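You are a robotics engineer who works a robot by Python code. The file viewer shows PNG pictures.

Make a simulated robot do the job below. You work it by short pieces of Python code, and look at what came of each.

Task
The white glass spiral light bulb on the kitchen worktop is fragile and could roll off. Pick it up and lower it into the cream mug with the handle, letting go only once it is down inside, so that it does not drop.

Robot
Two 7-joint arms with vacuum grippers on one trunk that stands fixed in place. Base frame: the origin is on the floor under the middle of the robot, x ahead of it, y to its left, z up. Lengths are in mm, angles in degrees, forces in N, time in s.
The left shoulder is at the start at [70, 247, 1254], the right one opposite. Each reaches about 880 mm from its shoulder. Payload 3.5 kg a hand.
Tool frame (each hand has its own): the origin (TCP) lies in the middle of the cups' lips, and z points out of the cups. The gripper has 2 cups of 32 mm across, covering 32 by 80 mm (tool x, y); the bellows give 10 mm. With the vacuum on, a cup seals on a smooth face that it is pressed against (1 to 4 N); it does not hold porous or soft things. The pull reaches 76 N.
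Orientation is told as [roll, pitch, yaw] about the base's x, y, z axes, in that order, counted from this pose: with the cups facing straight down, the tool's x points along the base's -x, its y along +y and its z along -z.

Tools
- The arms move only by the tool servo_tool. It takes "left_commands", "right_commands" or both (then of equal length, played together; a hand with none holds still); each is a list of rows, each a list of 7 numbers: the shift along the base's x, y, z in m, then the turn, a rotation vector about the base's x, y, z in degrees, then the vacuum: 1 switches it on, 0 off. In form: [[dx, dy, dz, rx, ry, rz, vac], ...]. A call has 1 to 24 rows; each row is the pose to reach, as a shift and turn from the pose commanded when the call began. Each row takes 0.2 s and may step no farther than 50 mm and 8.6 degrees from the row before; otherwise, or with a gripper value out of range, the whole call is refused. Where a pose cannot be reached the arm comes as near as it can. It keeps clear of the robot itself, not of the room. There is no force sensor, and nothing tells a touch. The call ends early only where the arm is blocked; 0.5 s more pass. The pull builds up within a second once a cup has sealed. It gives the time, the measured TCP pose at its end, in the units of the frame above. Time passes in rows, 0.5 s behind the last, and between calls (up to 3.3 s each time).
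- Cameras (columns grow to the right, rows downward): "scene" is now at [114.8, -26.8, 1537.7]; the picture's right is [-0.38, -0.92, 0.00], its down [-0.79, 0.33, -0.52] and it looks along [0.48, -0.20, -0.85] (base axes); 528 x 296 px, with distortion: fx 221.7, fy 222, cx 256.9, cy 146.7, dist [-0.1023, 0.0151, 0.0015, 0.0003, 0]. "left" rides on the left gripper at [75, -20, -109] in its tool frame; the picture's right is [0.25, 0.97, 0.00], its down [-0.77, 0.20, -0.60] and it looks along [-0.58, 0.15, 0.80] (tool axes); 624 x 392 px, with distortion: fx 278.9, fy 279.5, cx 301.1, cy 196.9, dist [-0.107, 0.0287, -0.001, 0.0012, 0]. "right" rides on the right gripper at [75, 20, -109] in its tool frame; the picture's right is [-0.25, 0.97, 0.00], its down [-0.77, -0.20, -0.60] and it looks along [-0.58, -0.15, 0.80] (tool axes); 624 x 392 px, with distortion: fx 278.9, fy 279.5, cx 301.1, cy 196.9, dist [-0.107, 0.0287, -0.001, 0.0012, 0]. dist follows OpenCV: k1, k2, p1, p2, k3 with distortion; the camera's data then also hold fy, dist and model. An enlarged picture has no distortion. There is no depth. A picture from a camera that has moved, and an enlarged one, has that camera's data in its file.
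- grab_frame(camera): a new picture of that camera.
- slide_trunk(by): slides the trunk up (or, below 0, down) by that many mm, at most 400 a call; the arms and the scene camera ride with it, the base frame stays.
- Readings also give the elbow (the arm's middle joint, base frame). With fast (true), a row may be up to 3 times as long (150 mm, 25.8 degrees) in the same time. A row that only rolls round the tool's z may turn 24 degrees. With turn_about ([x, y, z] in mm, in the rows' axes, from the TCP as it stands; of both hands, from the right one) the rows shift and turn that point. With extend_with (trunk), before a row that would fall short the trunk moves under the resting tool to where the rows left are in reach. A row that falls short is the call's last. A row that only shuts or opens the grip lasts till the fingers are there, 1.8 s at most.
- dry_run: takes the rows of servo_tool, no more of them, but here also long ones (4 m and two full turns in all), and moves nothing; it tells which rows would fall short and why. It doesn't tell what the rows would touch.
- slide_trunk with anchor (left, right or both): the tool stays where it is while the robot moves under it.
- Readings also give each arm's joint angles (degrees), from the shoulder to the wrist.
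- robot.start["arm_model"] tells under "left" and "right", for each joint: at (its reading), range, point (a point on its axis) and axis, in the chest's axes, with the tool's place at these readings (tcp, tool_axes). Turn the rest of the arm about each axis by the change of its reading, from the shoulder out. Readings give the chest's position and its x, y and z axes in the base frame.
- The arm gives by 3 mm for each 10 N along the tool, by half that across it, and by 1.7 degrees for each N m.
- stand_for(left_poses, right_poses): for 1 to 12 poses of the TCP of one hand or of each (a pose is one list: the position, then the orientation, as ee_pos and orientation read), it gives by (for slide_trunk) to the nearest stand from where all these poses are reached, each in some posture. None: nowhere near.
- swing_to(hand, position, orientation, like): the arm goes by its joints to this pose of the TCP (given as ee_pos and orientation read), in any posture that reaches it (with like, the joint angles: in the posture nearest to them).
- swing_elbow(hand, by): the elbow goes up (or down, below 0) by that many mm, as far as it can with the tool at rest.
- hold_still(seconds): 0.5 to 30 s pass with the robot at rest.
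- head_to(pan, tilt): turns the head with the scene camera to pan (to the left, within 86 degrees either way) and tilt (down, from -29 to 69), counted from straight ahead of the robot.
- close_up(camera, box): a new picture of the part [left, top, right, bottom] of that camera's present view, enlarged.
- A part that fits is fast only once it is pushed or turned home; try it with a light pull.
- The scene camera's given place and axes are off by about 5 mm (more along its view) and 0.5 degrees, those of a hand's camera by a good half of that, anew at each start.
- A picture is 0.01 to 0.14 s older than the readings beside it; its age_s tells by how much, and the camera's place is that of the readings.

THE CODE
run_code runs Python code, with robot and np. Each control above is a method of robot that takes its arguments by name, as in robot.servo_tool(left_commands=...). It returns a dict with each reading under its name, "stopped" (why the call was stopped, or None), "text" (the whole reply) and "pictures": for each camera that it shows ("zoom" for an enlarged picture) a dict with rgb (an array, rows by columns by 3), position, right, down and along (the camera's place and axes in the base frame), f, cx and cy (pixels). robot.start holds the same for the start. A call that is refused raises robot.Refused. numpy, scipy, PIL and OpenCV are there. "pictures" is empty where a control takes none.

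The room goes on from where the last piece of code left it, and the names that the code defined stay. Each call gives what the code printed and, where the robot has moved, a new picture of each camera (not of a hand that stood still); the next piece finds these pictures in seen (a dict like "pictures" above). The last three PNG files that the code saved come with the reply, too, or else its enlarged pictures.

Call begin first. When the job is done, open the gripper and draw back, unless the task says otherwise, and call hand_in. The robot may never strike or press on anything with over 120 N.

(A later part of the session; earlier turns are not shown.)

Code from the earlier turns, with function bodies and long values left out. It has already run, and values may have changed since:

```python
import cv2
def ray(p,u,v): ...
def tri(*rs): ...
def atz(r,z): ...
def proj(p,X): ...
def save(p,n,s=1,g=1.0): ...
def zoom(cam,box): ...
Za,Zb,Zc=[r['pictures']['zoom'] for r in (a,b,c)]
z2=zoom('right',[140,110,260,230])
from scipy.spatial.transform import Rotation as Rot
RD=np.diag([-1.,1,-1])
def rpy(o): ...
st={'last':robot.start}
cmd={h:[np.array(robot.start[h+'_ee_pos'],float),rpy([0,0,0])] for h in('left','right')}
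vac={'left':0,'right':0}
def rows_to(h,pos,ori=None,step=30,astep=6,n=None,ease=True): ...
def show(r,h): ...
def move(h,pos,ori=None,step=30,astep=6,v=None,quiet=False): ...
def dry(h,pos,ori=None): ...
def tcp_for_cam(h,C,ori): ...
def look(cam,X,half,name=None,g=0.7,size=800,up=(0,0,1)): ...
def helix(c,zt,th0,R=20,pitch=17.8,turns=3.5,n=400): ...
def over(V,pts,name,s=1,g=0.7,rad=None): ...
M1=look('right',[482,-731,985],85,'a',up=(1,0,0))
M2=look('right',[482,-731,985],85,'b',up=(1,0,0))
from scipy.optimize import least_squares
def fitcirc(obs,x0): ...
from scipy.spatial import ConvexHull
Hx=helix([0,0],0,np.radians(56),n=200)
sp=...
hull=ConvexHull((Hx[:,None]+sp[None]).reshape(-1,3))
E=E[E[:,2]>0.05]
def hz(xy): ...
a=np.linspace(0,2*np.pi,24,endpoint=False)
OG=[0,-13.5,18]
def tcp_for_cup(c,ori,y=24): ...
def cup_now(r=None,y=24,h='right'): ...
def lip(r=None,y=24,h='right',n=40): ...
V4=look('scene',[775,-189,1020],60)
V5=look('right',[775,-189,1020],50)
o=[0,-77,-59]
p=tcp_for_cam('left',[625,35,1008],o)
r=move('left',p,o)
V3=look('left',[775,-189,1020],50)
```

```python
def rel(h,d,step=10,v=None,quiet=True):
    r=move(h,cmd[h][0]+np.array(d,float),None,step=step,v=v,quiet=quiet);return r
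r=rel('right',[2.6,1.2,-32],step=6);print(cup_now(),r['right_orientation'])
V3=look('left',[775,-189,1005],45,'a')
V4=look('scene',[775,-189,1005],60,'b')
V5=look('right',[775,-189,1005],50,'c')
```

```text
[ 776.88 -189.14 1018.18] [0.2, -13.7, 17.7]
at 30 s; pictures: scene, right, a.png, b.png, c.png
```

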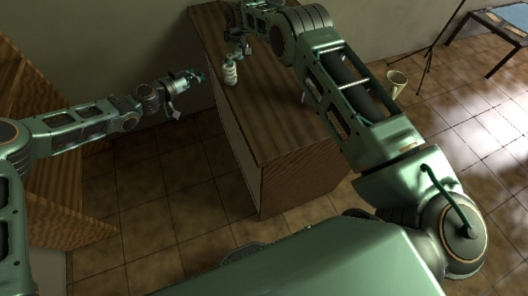

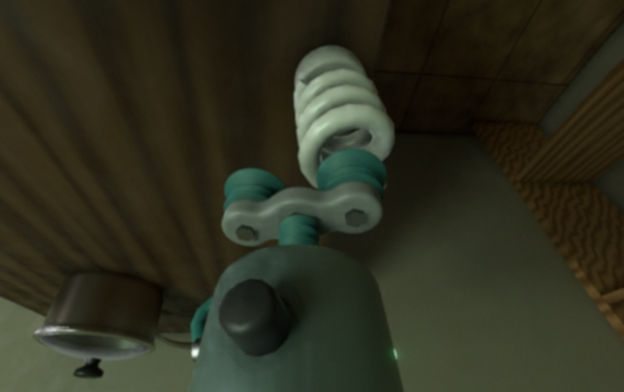

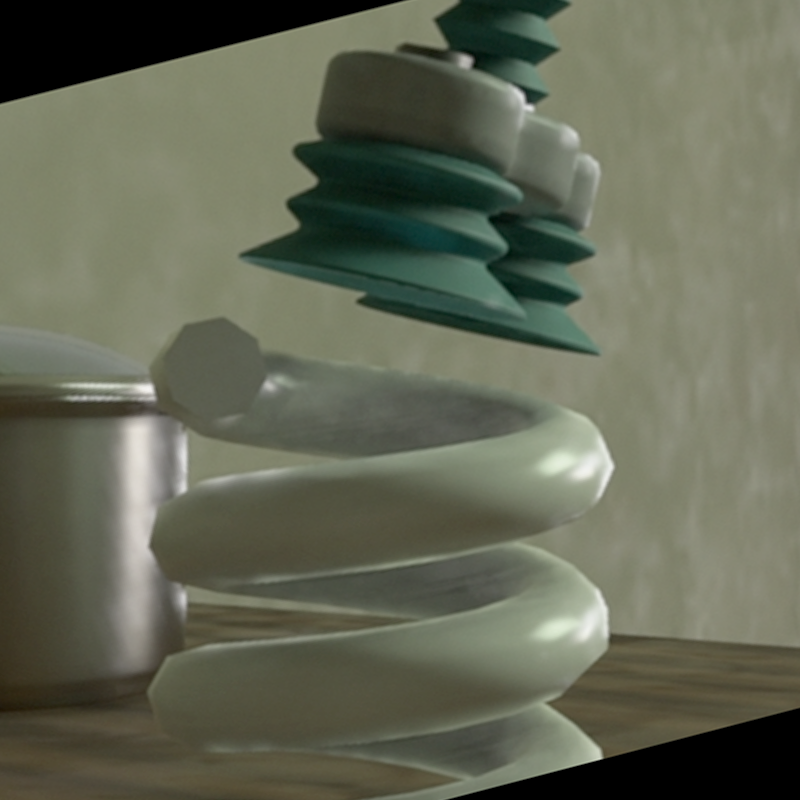

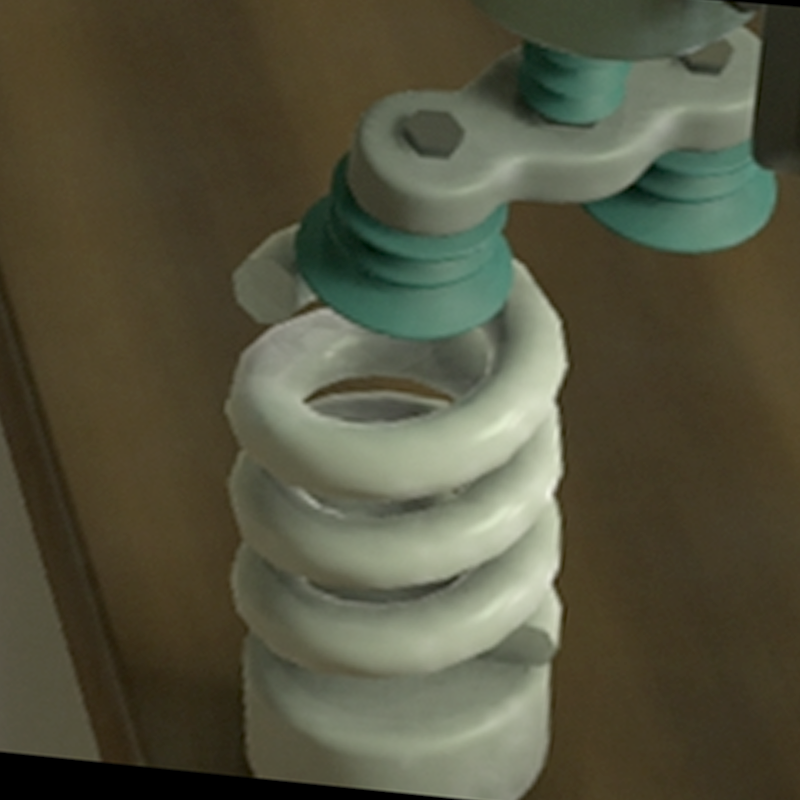

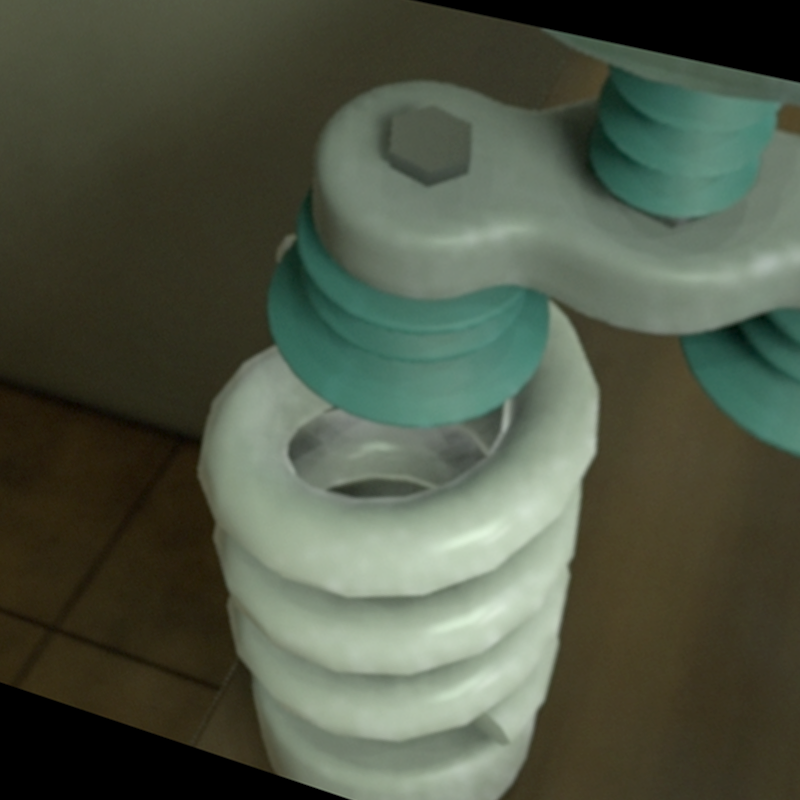

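```python
BOX=[210,135,395,255]
def plate(): return zoom('right',BOX)
Pc=plate()
r=rel('right',[0,0,8],step=4);print(cup_now())
P0=plate()
save(Pc,'a',1.5,0.8);save(P0,'b',1.5,0.8)
V3=look('left',[775,-189,1005],45,'c')
print(P0['rgb'].shape,P0['f'],P0['cx'],P0['cy'])
```

```text
[ 775.39 -188.24 1027.04]
(388, 624, 3) 889.8 307.7 200.1
at 31 s; pictures: scene, right, a.png, b.png, c.png
```

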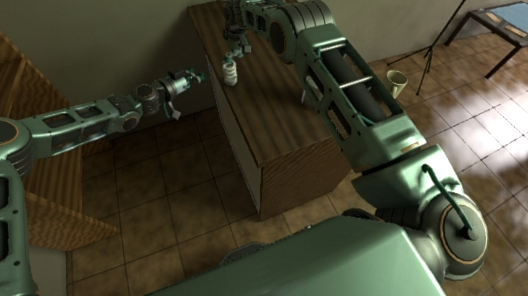

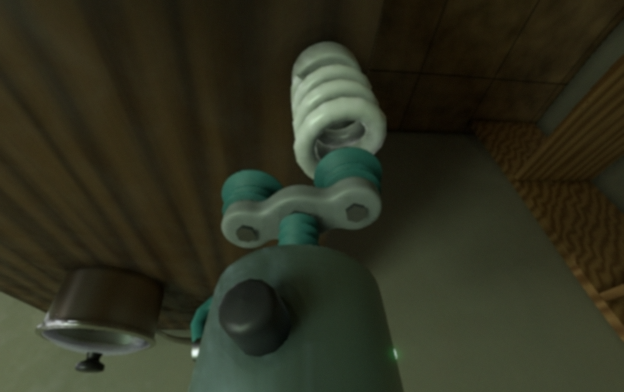

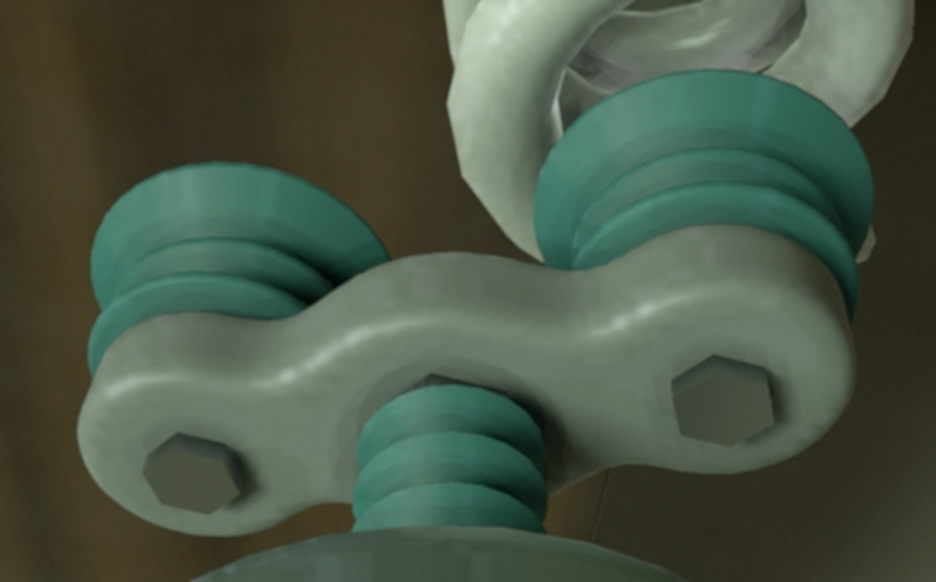

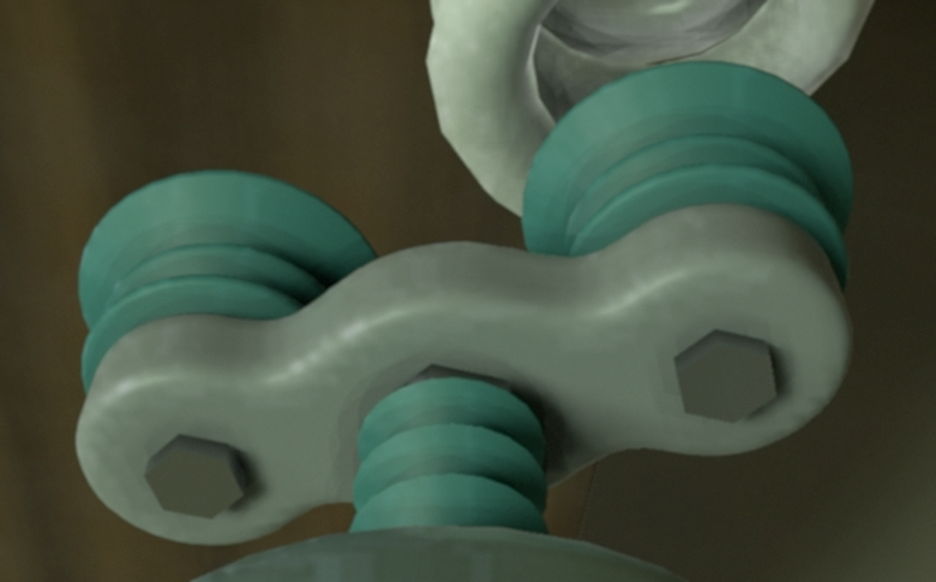

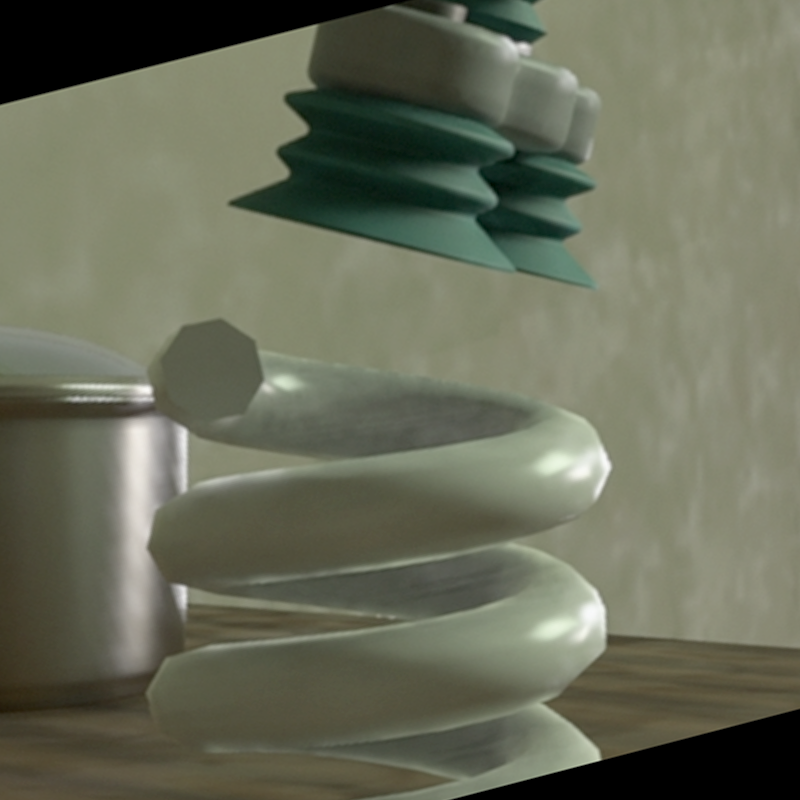

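```python
r=rel('right',[0,0,35],step=15)
OG=[2,0,95]
dry('right',tcp_for_cup([770,-187,1060],OG,-24),OG)
off=cmd['right'][0]-np.array(r['right_ee_pos']);print('off',off)
r=move('right',tcp_for_cup([760,-187,1065],OG,-24),OG)
dry('right',tcp_for_cup([775,-187,1010],OG,-24),OG)
r=move('right',tcp_for_cup([774,-187,1032],OG,-24),OG,step=8)
print(cup_now(y=-24))
V3=look('left',[775,-189,1005],55,'a')
V4=look('scene',[775,-189,1005],60,'b')
V5=look('right',[775,-189,1005],50,'c')
P0=plate()
```

```text
every row is in reach
off [ 1.52 -1.93 -2.6 ]
t 35.6 right [734.9, -188.4, 1065.9] [2.2, -0.3, 94.8] J [102.4, -2.5, -7.7, 25.3, -37.7, -76.6, -57.4] elb [425.0, -233.4, 1302.0] stopped None
every row is in reach
t 37.1 right [750.8, -189.3, 1033.4] [2.2, -0.3, 94.8] J [93.0, -3.0, -1.7, 11.9, -17.7, -83.0, -74.4] elb [429.4, -229.2, 1243.7] stopped None
[ 774.7  -187.29 1032.48]
at 37 s; pictures: scene, right, a.png, b.png, c.png
```

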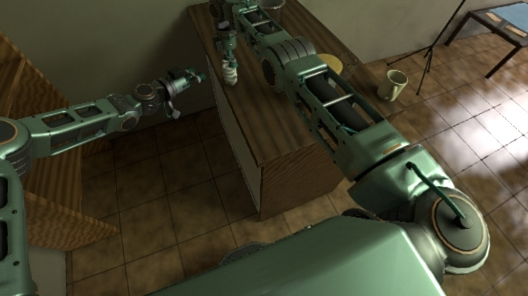

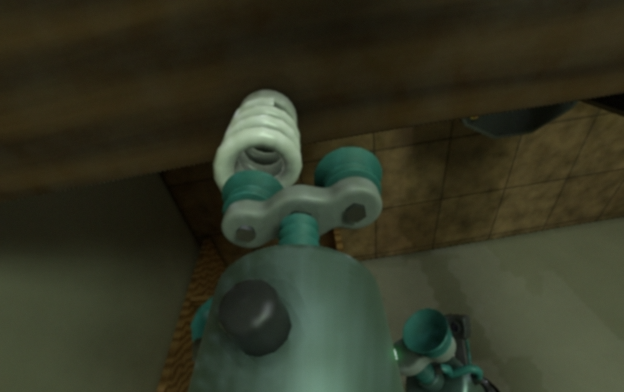

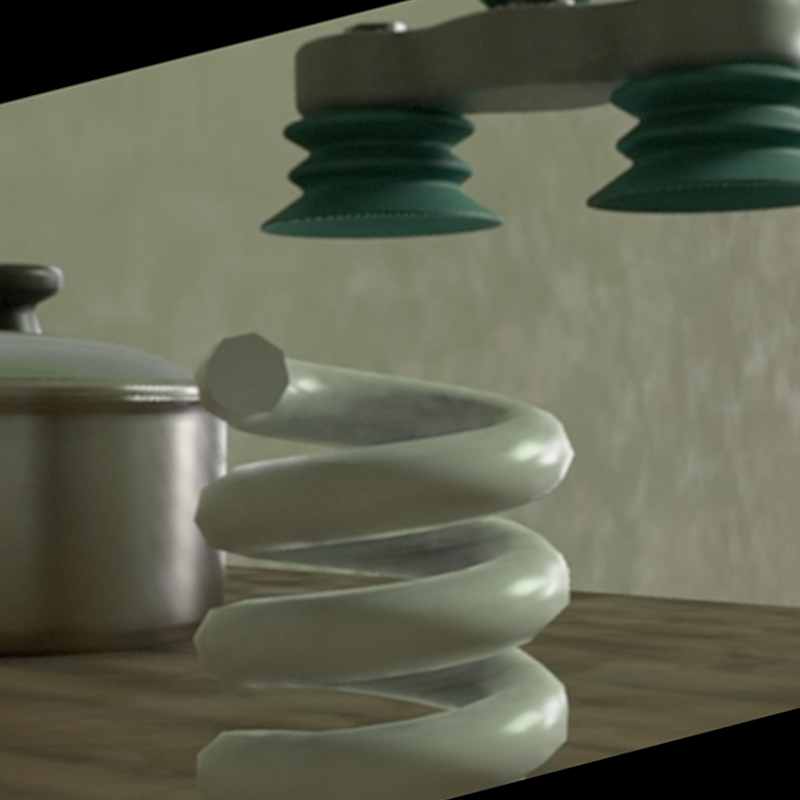

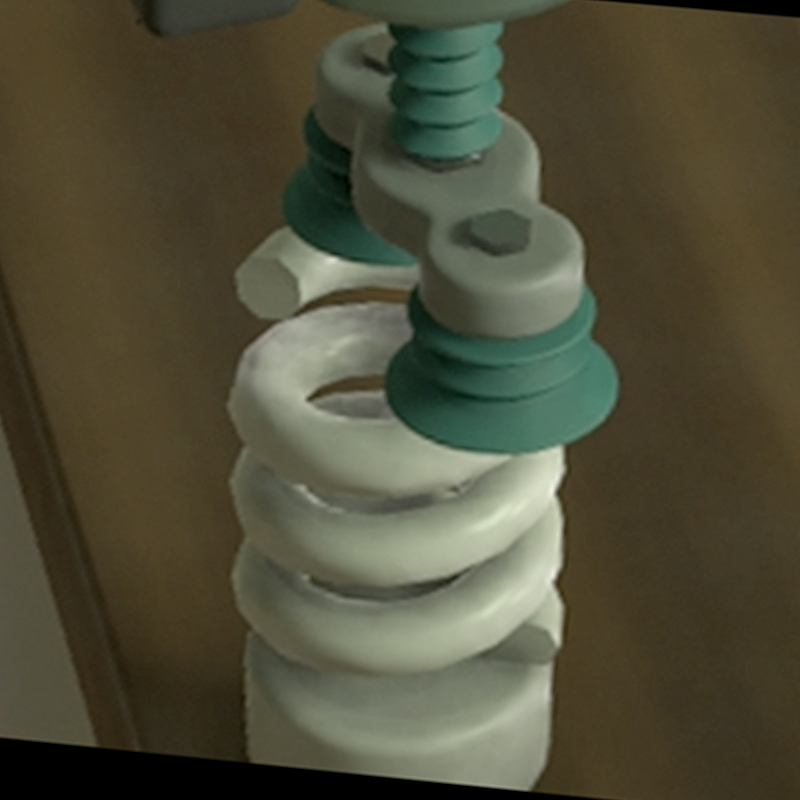

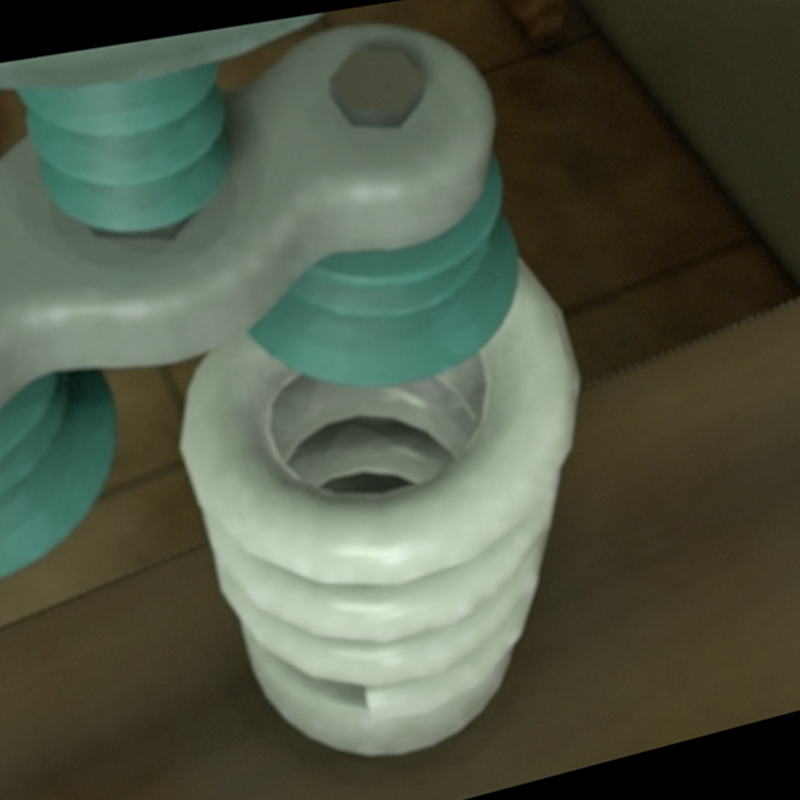

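```python
def gray(P): 
    g=cv2.GaussianBlur(cv2.cvtColor(P['rgb'],cv2.COLOR_RGB2GRAY).astype(np.float32),(0,0),1.2);return g
def track(P,ref=None):
    ref=ref or P0;g0=gray(ref);g=gray(P);out=[]
    for (u,v) in((130,317),(484,251)):
        T=g0[v-42:v+42,u-46:u+46]
        x0,y0=max(0,u-90),v-90
        m=cv2.matchTemplate(g[y0:v+110,x0:u+90],T,cv2.TM_CCOEFF_NORMED)
        _,s,_,(x,y)=cv2.minMaxLoc(m);out.append((x+x0-(u-46),y+y0-(v-42),round(s,2)))
    return out
r=rel('right',[0,0,-7],step=3);print(cup_now(y=-24),track(plate()))
for i in range(8):
    r=rel('right',[0,0,-1.5]);tk=track(plate());print(cup_now(y=-24),tk)
    if abs(tk[0][1])+abs(tk[0][0])>=3: break
V3=look('left',[775,-189,1005],55,'a');save(plate(),'b',1.5,0.8)
```

```text
[ 773.9  -185.69 1025.48] [(0, 0, 1.0), (0, 0, 1.0)]
[ 774.   -187.03 1023.88] [(0, 0, 1.0), (0, 0, 1.0)]
[ 773.4  -186.89 1021.58] [(0, 0, 1.0), (0, 0, 1.0)]
[ 773.4  -184.89 1020.58] [(0, 0, 1.0), (0, 0, 1.0)]
[ 774.2  -187.19 1018.18] [(0, 1, 1.0), (0, -1, 1.0)]
[ 774.2  -187.73 1017.76] [(0, 3, 0.99), (1, -1, 1.0)]
at 41 s; pictures: scene, right, a.png, b.png
```

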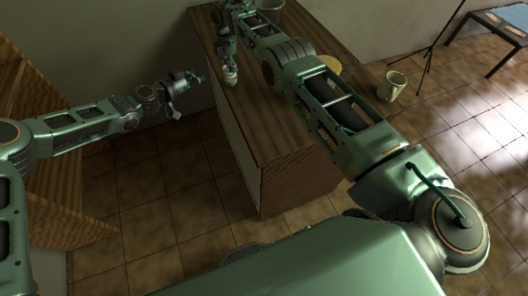

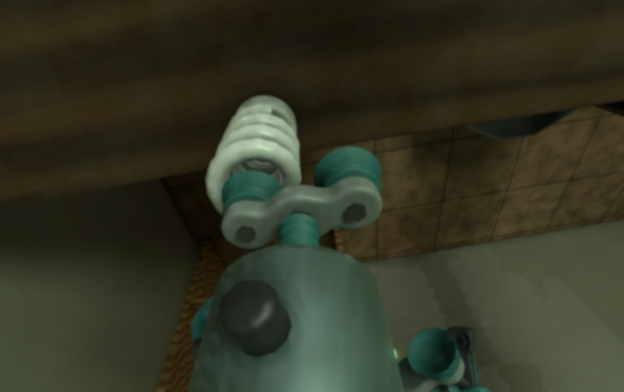

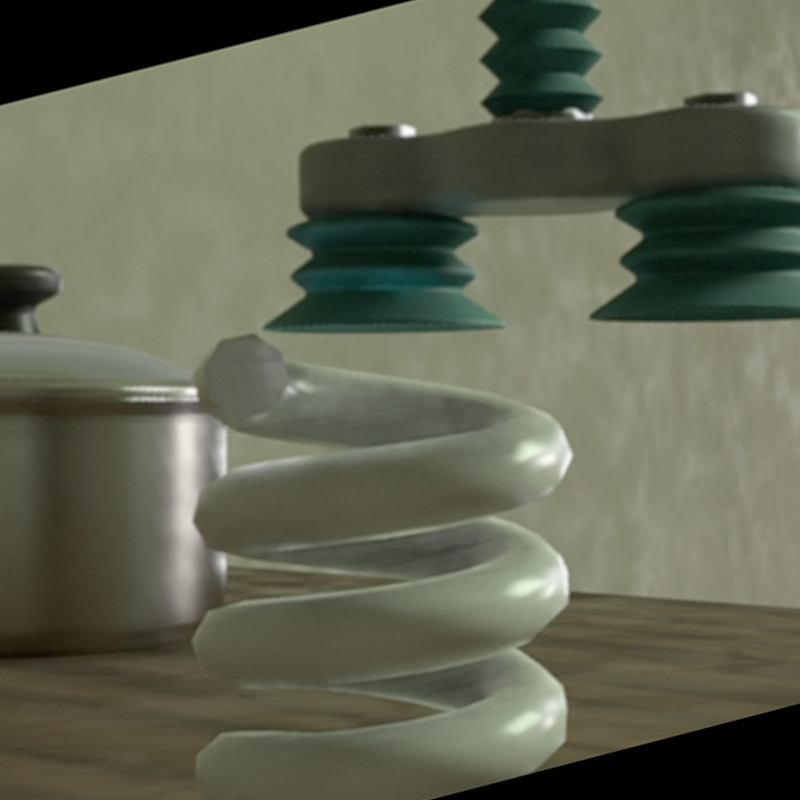

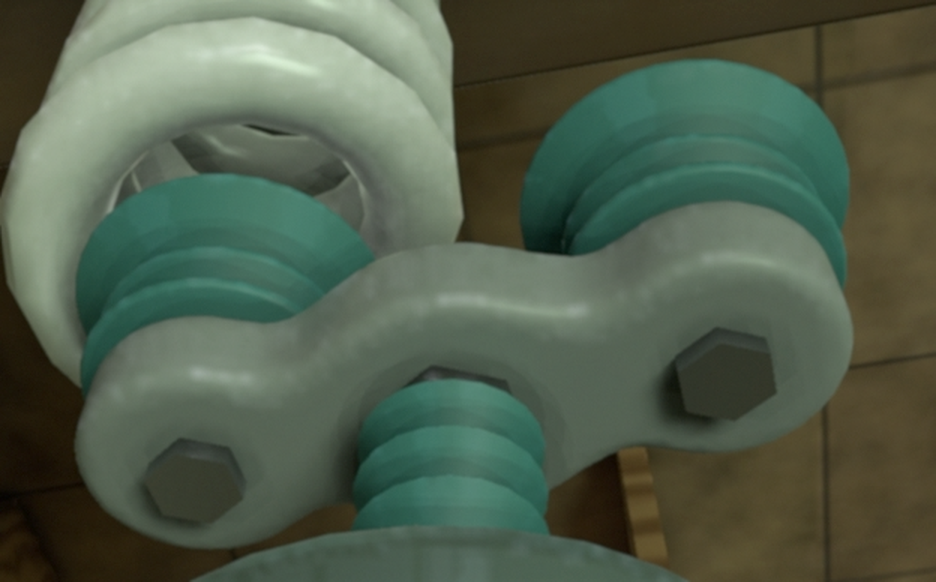

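```python
r=rel('right',[0,0,0],v=1);print(cup_now(y=-24),track(plate()))
for d in (1.2,1.2,1.2):
    r=rel('right',[0,0,-d]);print(cup_now(y=-24),track(plate()))
r=robot.hold_still(seconds=1.2);print(track(plate()))
V3=look('left',[775,-189,1005],55,'a');save(plate(),'b',1.5,0.8)
```

```text
[ 777.72 -185.29 1018.33] [(0, 3, 0.99), (1, -2, 1.0)]
[ 774.72 -185.59 1017.43] [(0, 3, 0.99), (1, -2, 1.0)]
[ 774.92 -185.59 1017.37] [(0, 3, 0.99), (1, -2, 1.0)]
[ 776.62 -185.53 1015.77] [(0, 3, 0.99), (1, -1, 1.0)]
[(0, 5, 0.99), (2, 0, 1.0)]
at 45 s; pictures: scene, right, a.png, b.png
```

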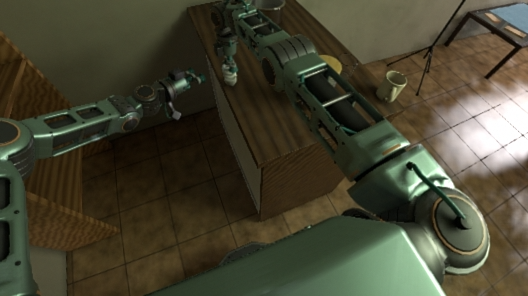

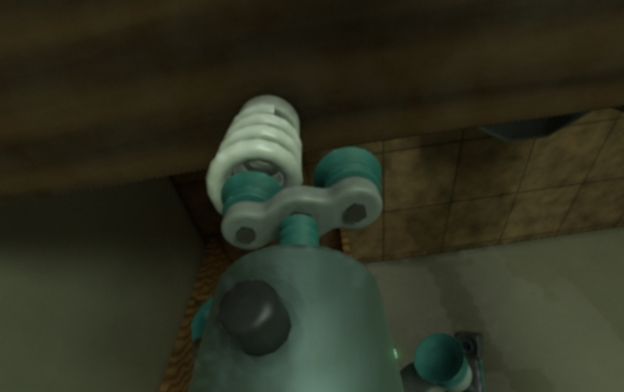

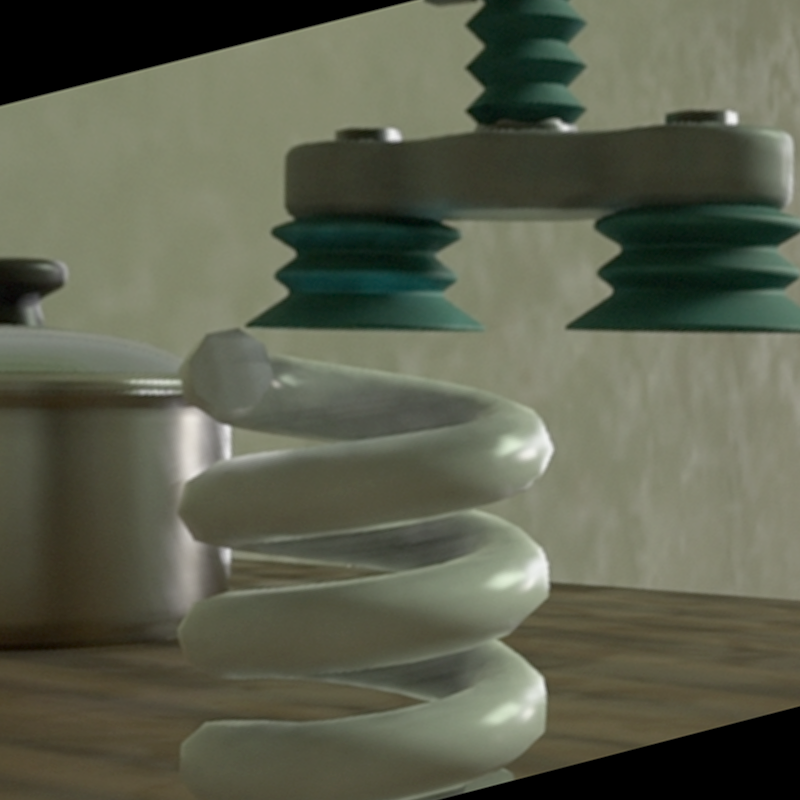

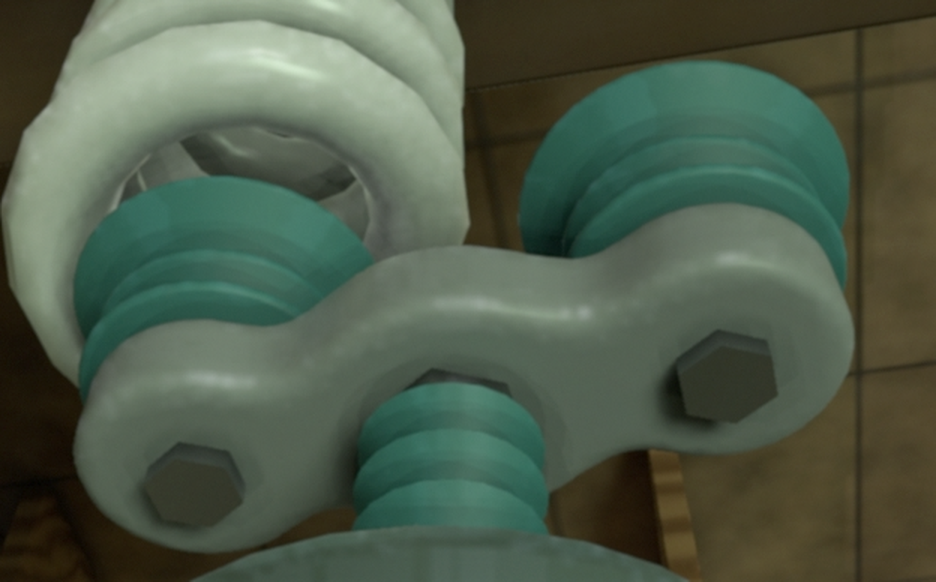

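```python
Sa=look('scene',[775,-189,970],80)
for d in (2,2,2,2):
    r=rel('right',[-0.3,0,d]);print(cup_now(y=-24),track(plate()))
V3=look('left',[775,-189,1005],55,'a');save(plate(),'b',1.5,0.8)
Sb=look('scene',[775,-189,970],80)
save(np.hstack([Sa['rgb'],Sb['rgb']]),'c',0.8,0.7)
```

```text
[ 776.52 -185.43 1015.33] [(0, 6, 0.99), (2, 1, 1.0)]
[ 774.41 -186.59 1018.49] [(0, 5, 0.99), (2, 1, 1.0)]
[ 776.42 -186.49 1020.53] [(0, 5, 0.99), (2, 0, 1.0)]
[ 776.61 -185.45 1021.7 ] [(0, 5, 0.99), (1, 0, 1.0)]
at 48 s; pictures: scene, right, a.png, b.png, c.png
```

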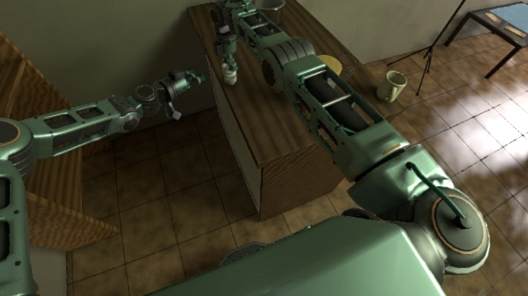

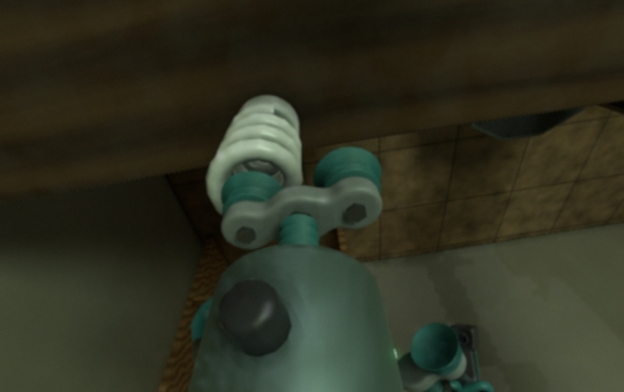

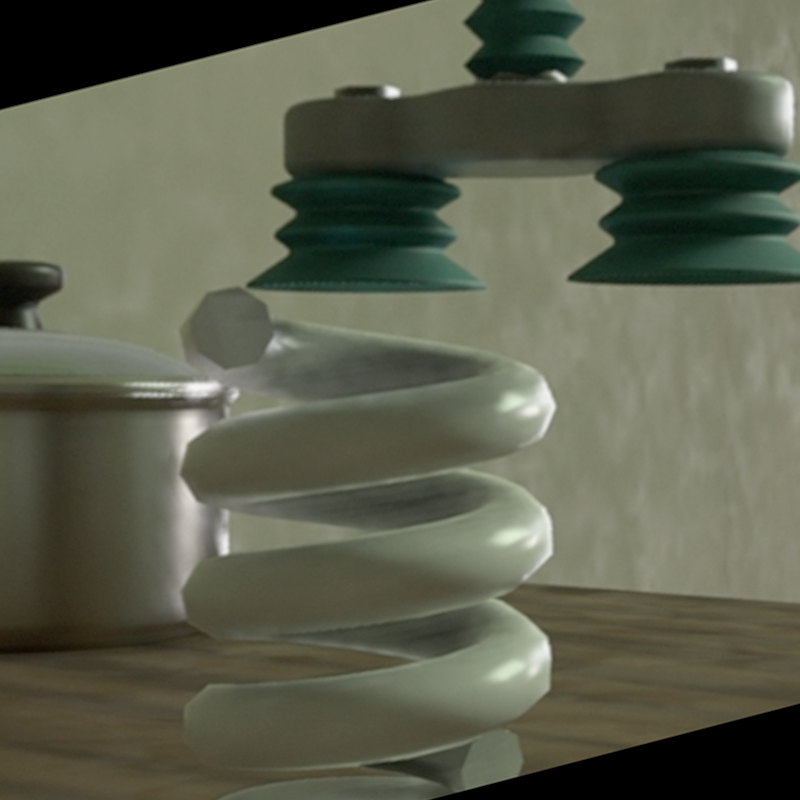

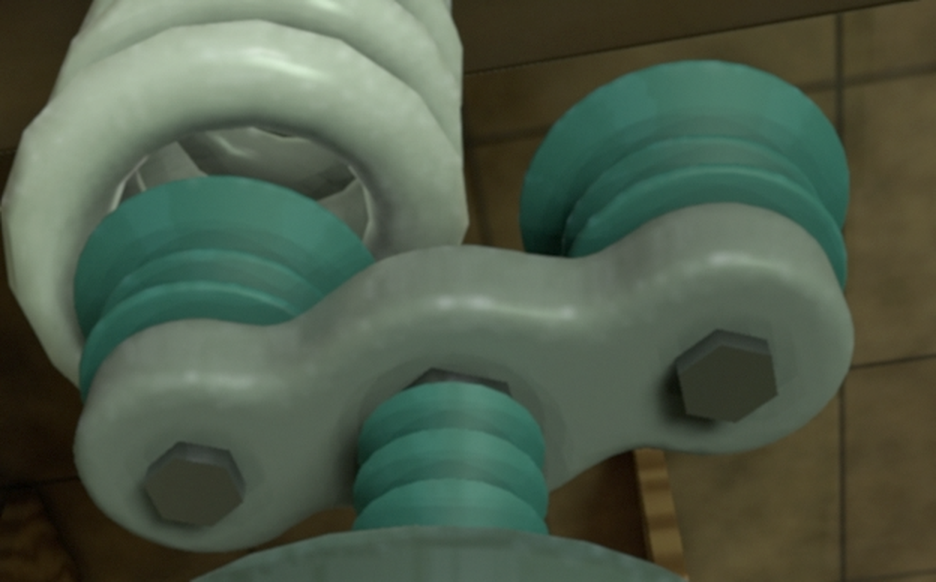

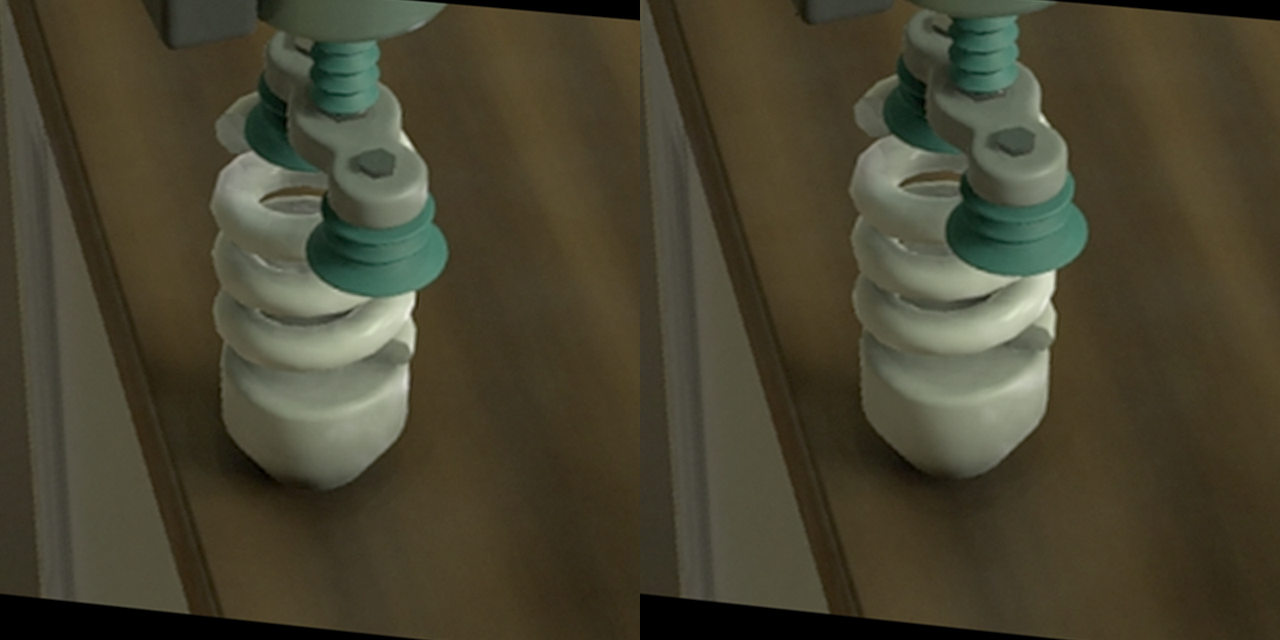

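```python
Ph=plate()
r=rel('right',[-8,-4,25],step=5);print(cup_now(y=-24),track(plate()))
r=move('right',tcp_for_cup([735,-235,1110],OG,-24),OG,step=10);print(cup_now(y=-24),track(plate()))
V3=look('left',cup_now(y=-24)-[0,0,55],90,'a')
```

```text
[ 767.1 -191.5 1049.7] [(0, 4, 1.0), (1, 0, 1.0)]
t 52.2 right [708.4, -237.2, 1110.4] [1.9, -0.2, 94.8] J [115.6, -2.4, -11.7, 49.4, -29.0, -65.9, -71.3] elb [406.4, -237.2, 1405.0] stopped None
[ 732.3  -235.19 1109.6 ] [(0, 3, 0.99), (1, -2, 1.0)]
at 52 s; pictures: scene, right, a.png
```

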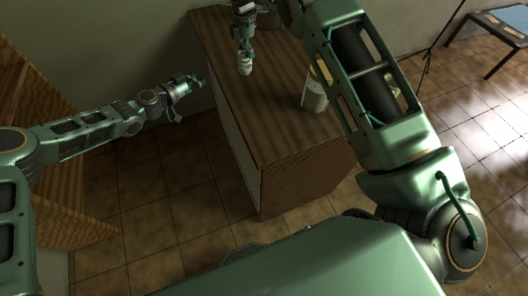

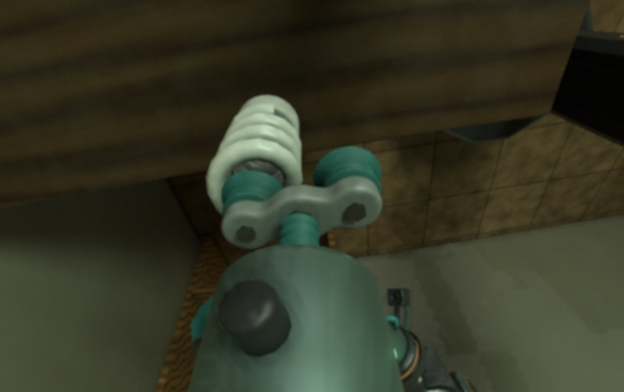

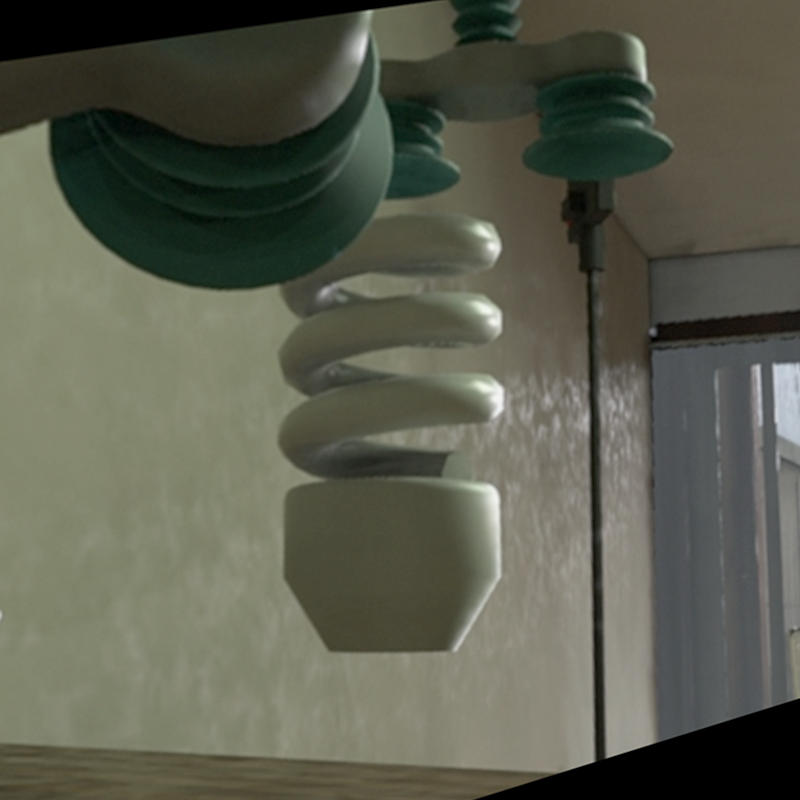

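```python
W=[([680,-270,1250],[2,0,85]),([590,-520,1250],[2,0,65]),([491,-735,1220],[2,0,50])]
for c,o in W:
    d,rv,n,r1=rows_to('right',tcp_for_cup(c,o,-24),o,50,8);n=min(n,24)
    t=robot.dry_run(right_commands=[[float(x) for x in list(d/1000*(i/n))+list(rv*(i/n))]+[1] for i in range(1,n+1)])['text'];print(t)
    if 'every row' not in t: break
    r=move('right',tcp_for_cup(c,o,-24),o,step=14,astep=3);print(cup_now(y=-24),track(plate()))
```

```text
every row is in reach
t 55.0 right [652.6, -267.9, 1252.1] [2.0, -0.1, 85.0] J [136.0, -0.5, -12.3, 64.1, -30.4, -72.3, -64.6] elb [340.0, -249.9, 1515.7] stopped None
[ 676.49 -269.99 1251.26] [(2, 3, 0.96), (1, -1, 0.97)]
every row is in reach
t 59.9 right [568.8, -509.9, 1252.6] [2.1, -0.1, 65.4] J [141.4, 14.4, -34.0, 70.4, -31.2, -69.2, -71.2] elb [301.3, -352.6, 1530.2] stopped None
[ 590.61 -519.88 1251.72] [(5, 2, 0.86), (5, -4, 0.85)]
every row is in reach
t 63.9 right [472.9, -720.8, 1220.4] [2.2, 0.1, 49.7] J [138.3, 37.7, -43.5, 51.0, -29.1, -76.0, -76.4] elb [267.2, -481.7, 1465.6] stopped None
[ 491.19 -736.31 1219.48] [(7, 1, 0.82), (10, -7, 0.83)]
at 64 s; pictures: scene, right, 137_zoom.png, 140_zoom.png, 143_zoom.png
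```

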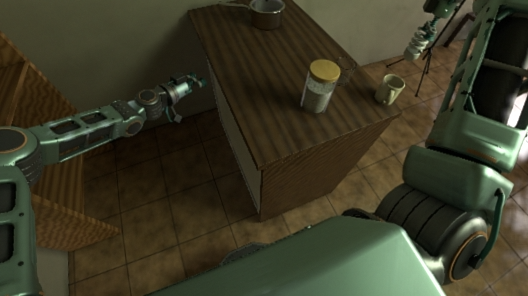

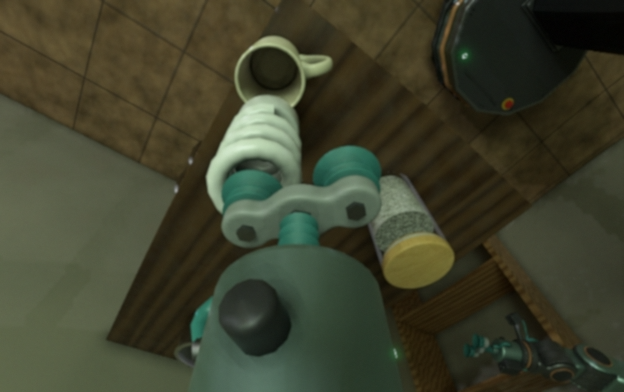

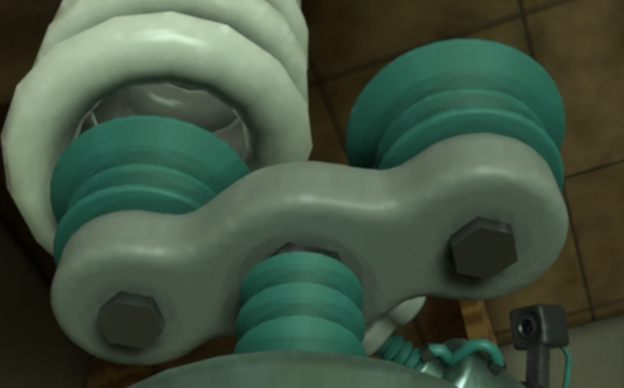

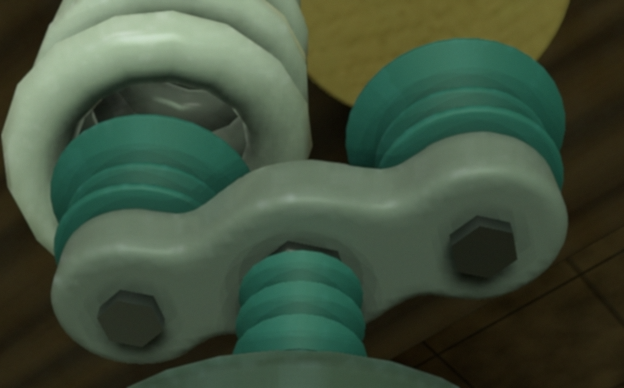

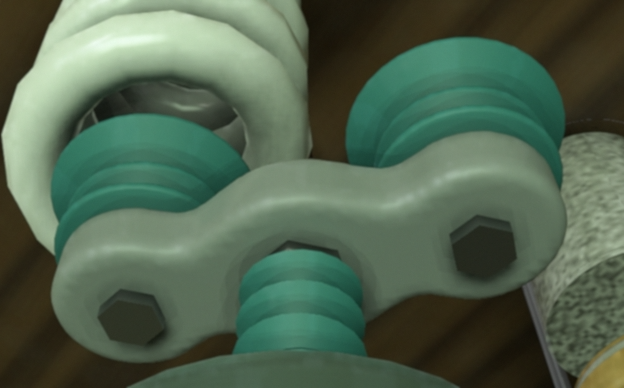

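```python
OM=[1.5,0,50]
r=move('right',tcp_for_cup([491,-745,1130],OM,-24),OM,step=10);print(cup_now(y=-24),r['chest position'])
def move_left_hold(pos,ori,step=25):
    d,rv,n,r1=rows_to('left',pos,ori,step,5);assert n<=24
    rows=[[float(x) for x in list(d/1000*(i/n))+list(rv*(i/n))]+[0] for i in range(1,n+1)]
    t=robot.dry_run(left_commands=rows)['text'];print(t)
    if 'every row' not in t: return
    r=robot.servo_tool(left_commands=rows,right_commands=[[0,0,0,0,0,0,vac['right']]]*n)
    cmd['left']=[np.array(pos,float),r1];st['last']=r;show(r,'left');return r
o=[0,-75,-85];p=tcp_for_cam('left',[440,-60,1020],o);print(p)
r=move_left_hold(p,o);print(cup_now(y=-24))
V3=look('left',[491,-746,1020],125,'a')
V4=look('scene',[491,-746,1020],110,'b')
V5=look('right',[491,-746,1000],70,'c')
```

```text
t 67.1 right [471.8, -728.9, 1129.3] [1.7, -0.1, 49.8] J [130.1, 39.9, -42.8, 54.3, -29.8, -64.8, -77.5] elb [283.1, -492.4, 1431.2] stopped None
[ 490.12 -744.38 1128.59] [0.2, 0.2, 1278.2]
[ 470.79 -182.48 1064.23]
every row is in reach
t 69.7 left [471.5, -180.9, 1064.2] [-0.4, -75.1, -84.4] J [95.4, 8.8, 51.2, 101.1, -23.5, 5.3, -90.0] elb [428.1, 275.8, 1289.0] stopped None
[ 490.22 -744.88 1128.05]
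at 70 s; pictures: scene, right, left, a.png, b.png, c.png
```

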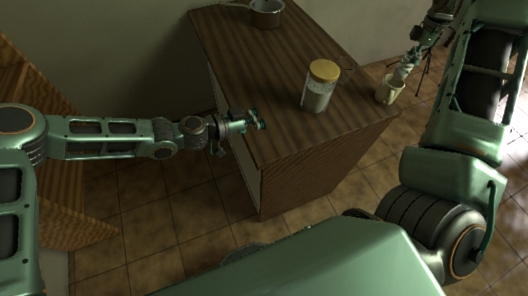

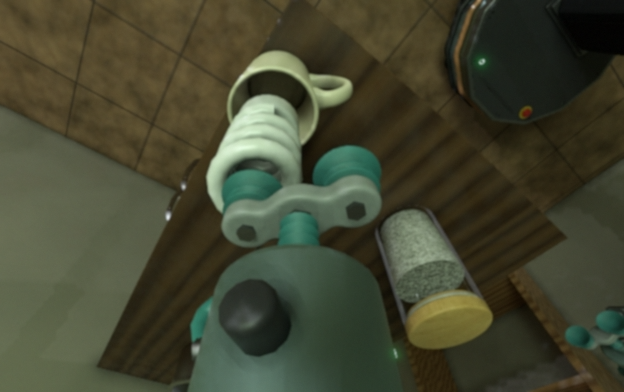

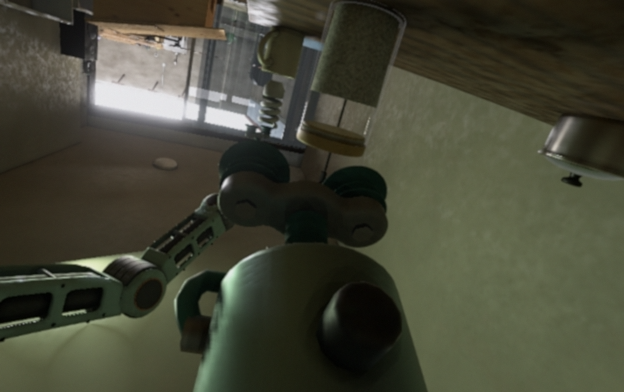

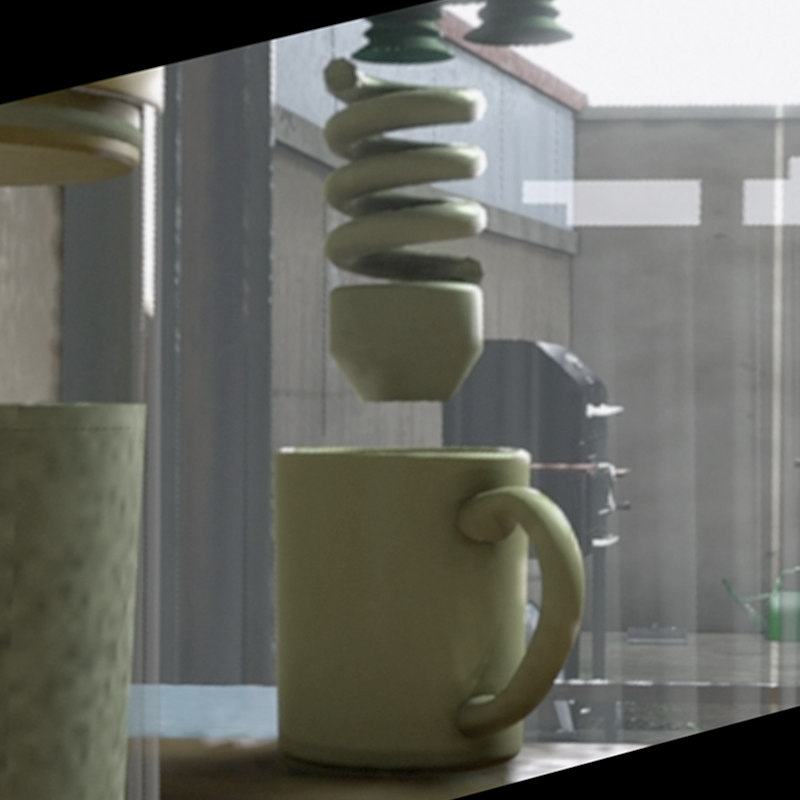

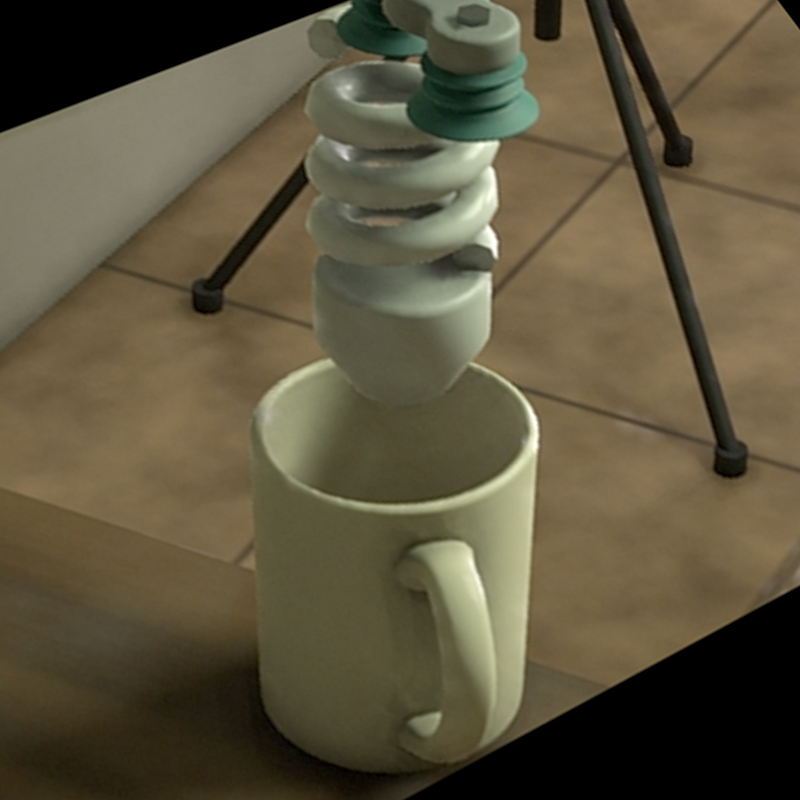

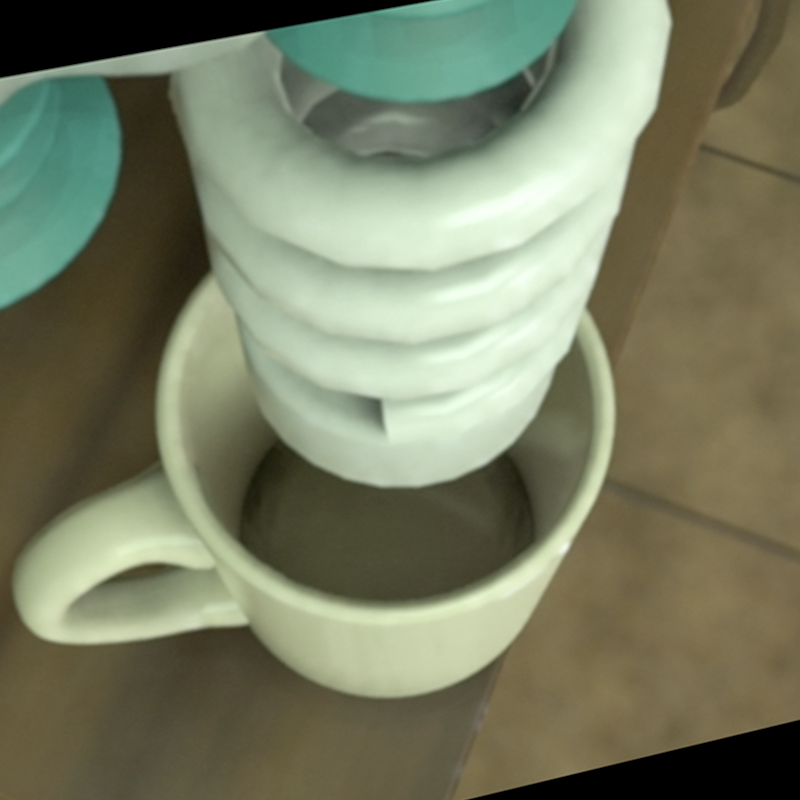

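```python
r=rel('right',[1.1,2.4,-12],step=5);print(cup_now(y=-24))
r=rel('right',[0,0,-38],step=5);print(cup_now(y=-24))
V5=look('right',[491,-746,1000],60,'c')
r=rel('right',[0,0,-42],step=4);print(cup_now(y=-24),r['right_orientation'],r['chest position'])
V3=look('left',[491,-746,980],100,'a')
V4=look('scene',[491,-746,980],90,'b')
```

```text
[ 490.82 -743.38 1117.65]
[ 490.32 -744.28 1082.35]
[ 491.12 -742.58 1037.55] [1.8, 0.0, 49.8] [0.7, 0.2, 1277.2]
at 75 s; pictures: scene, right, c.png, a.png, b.png
```

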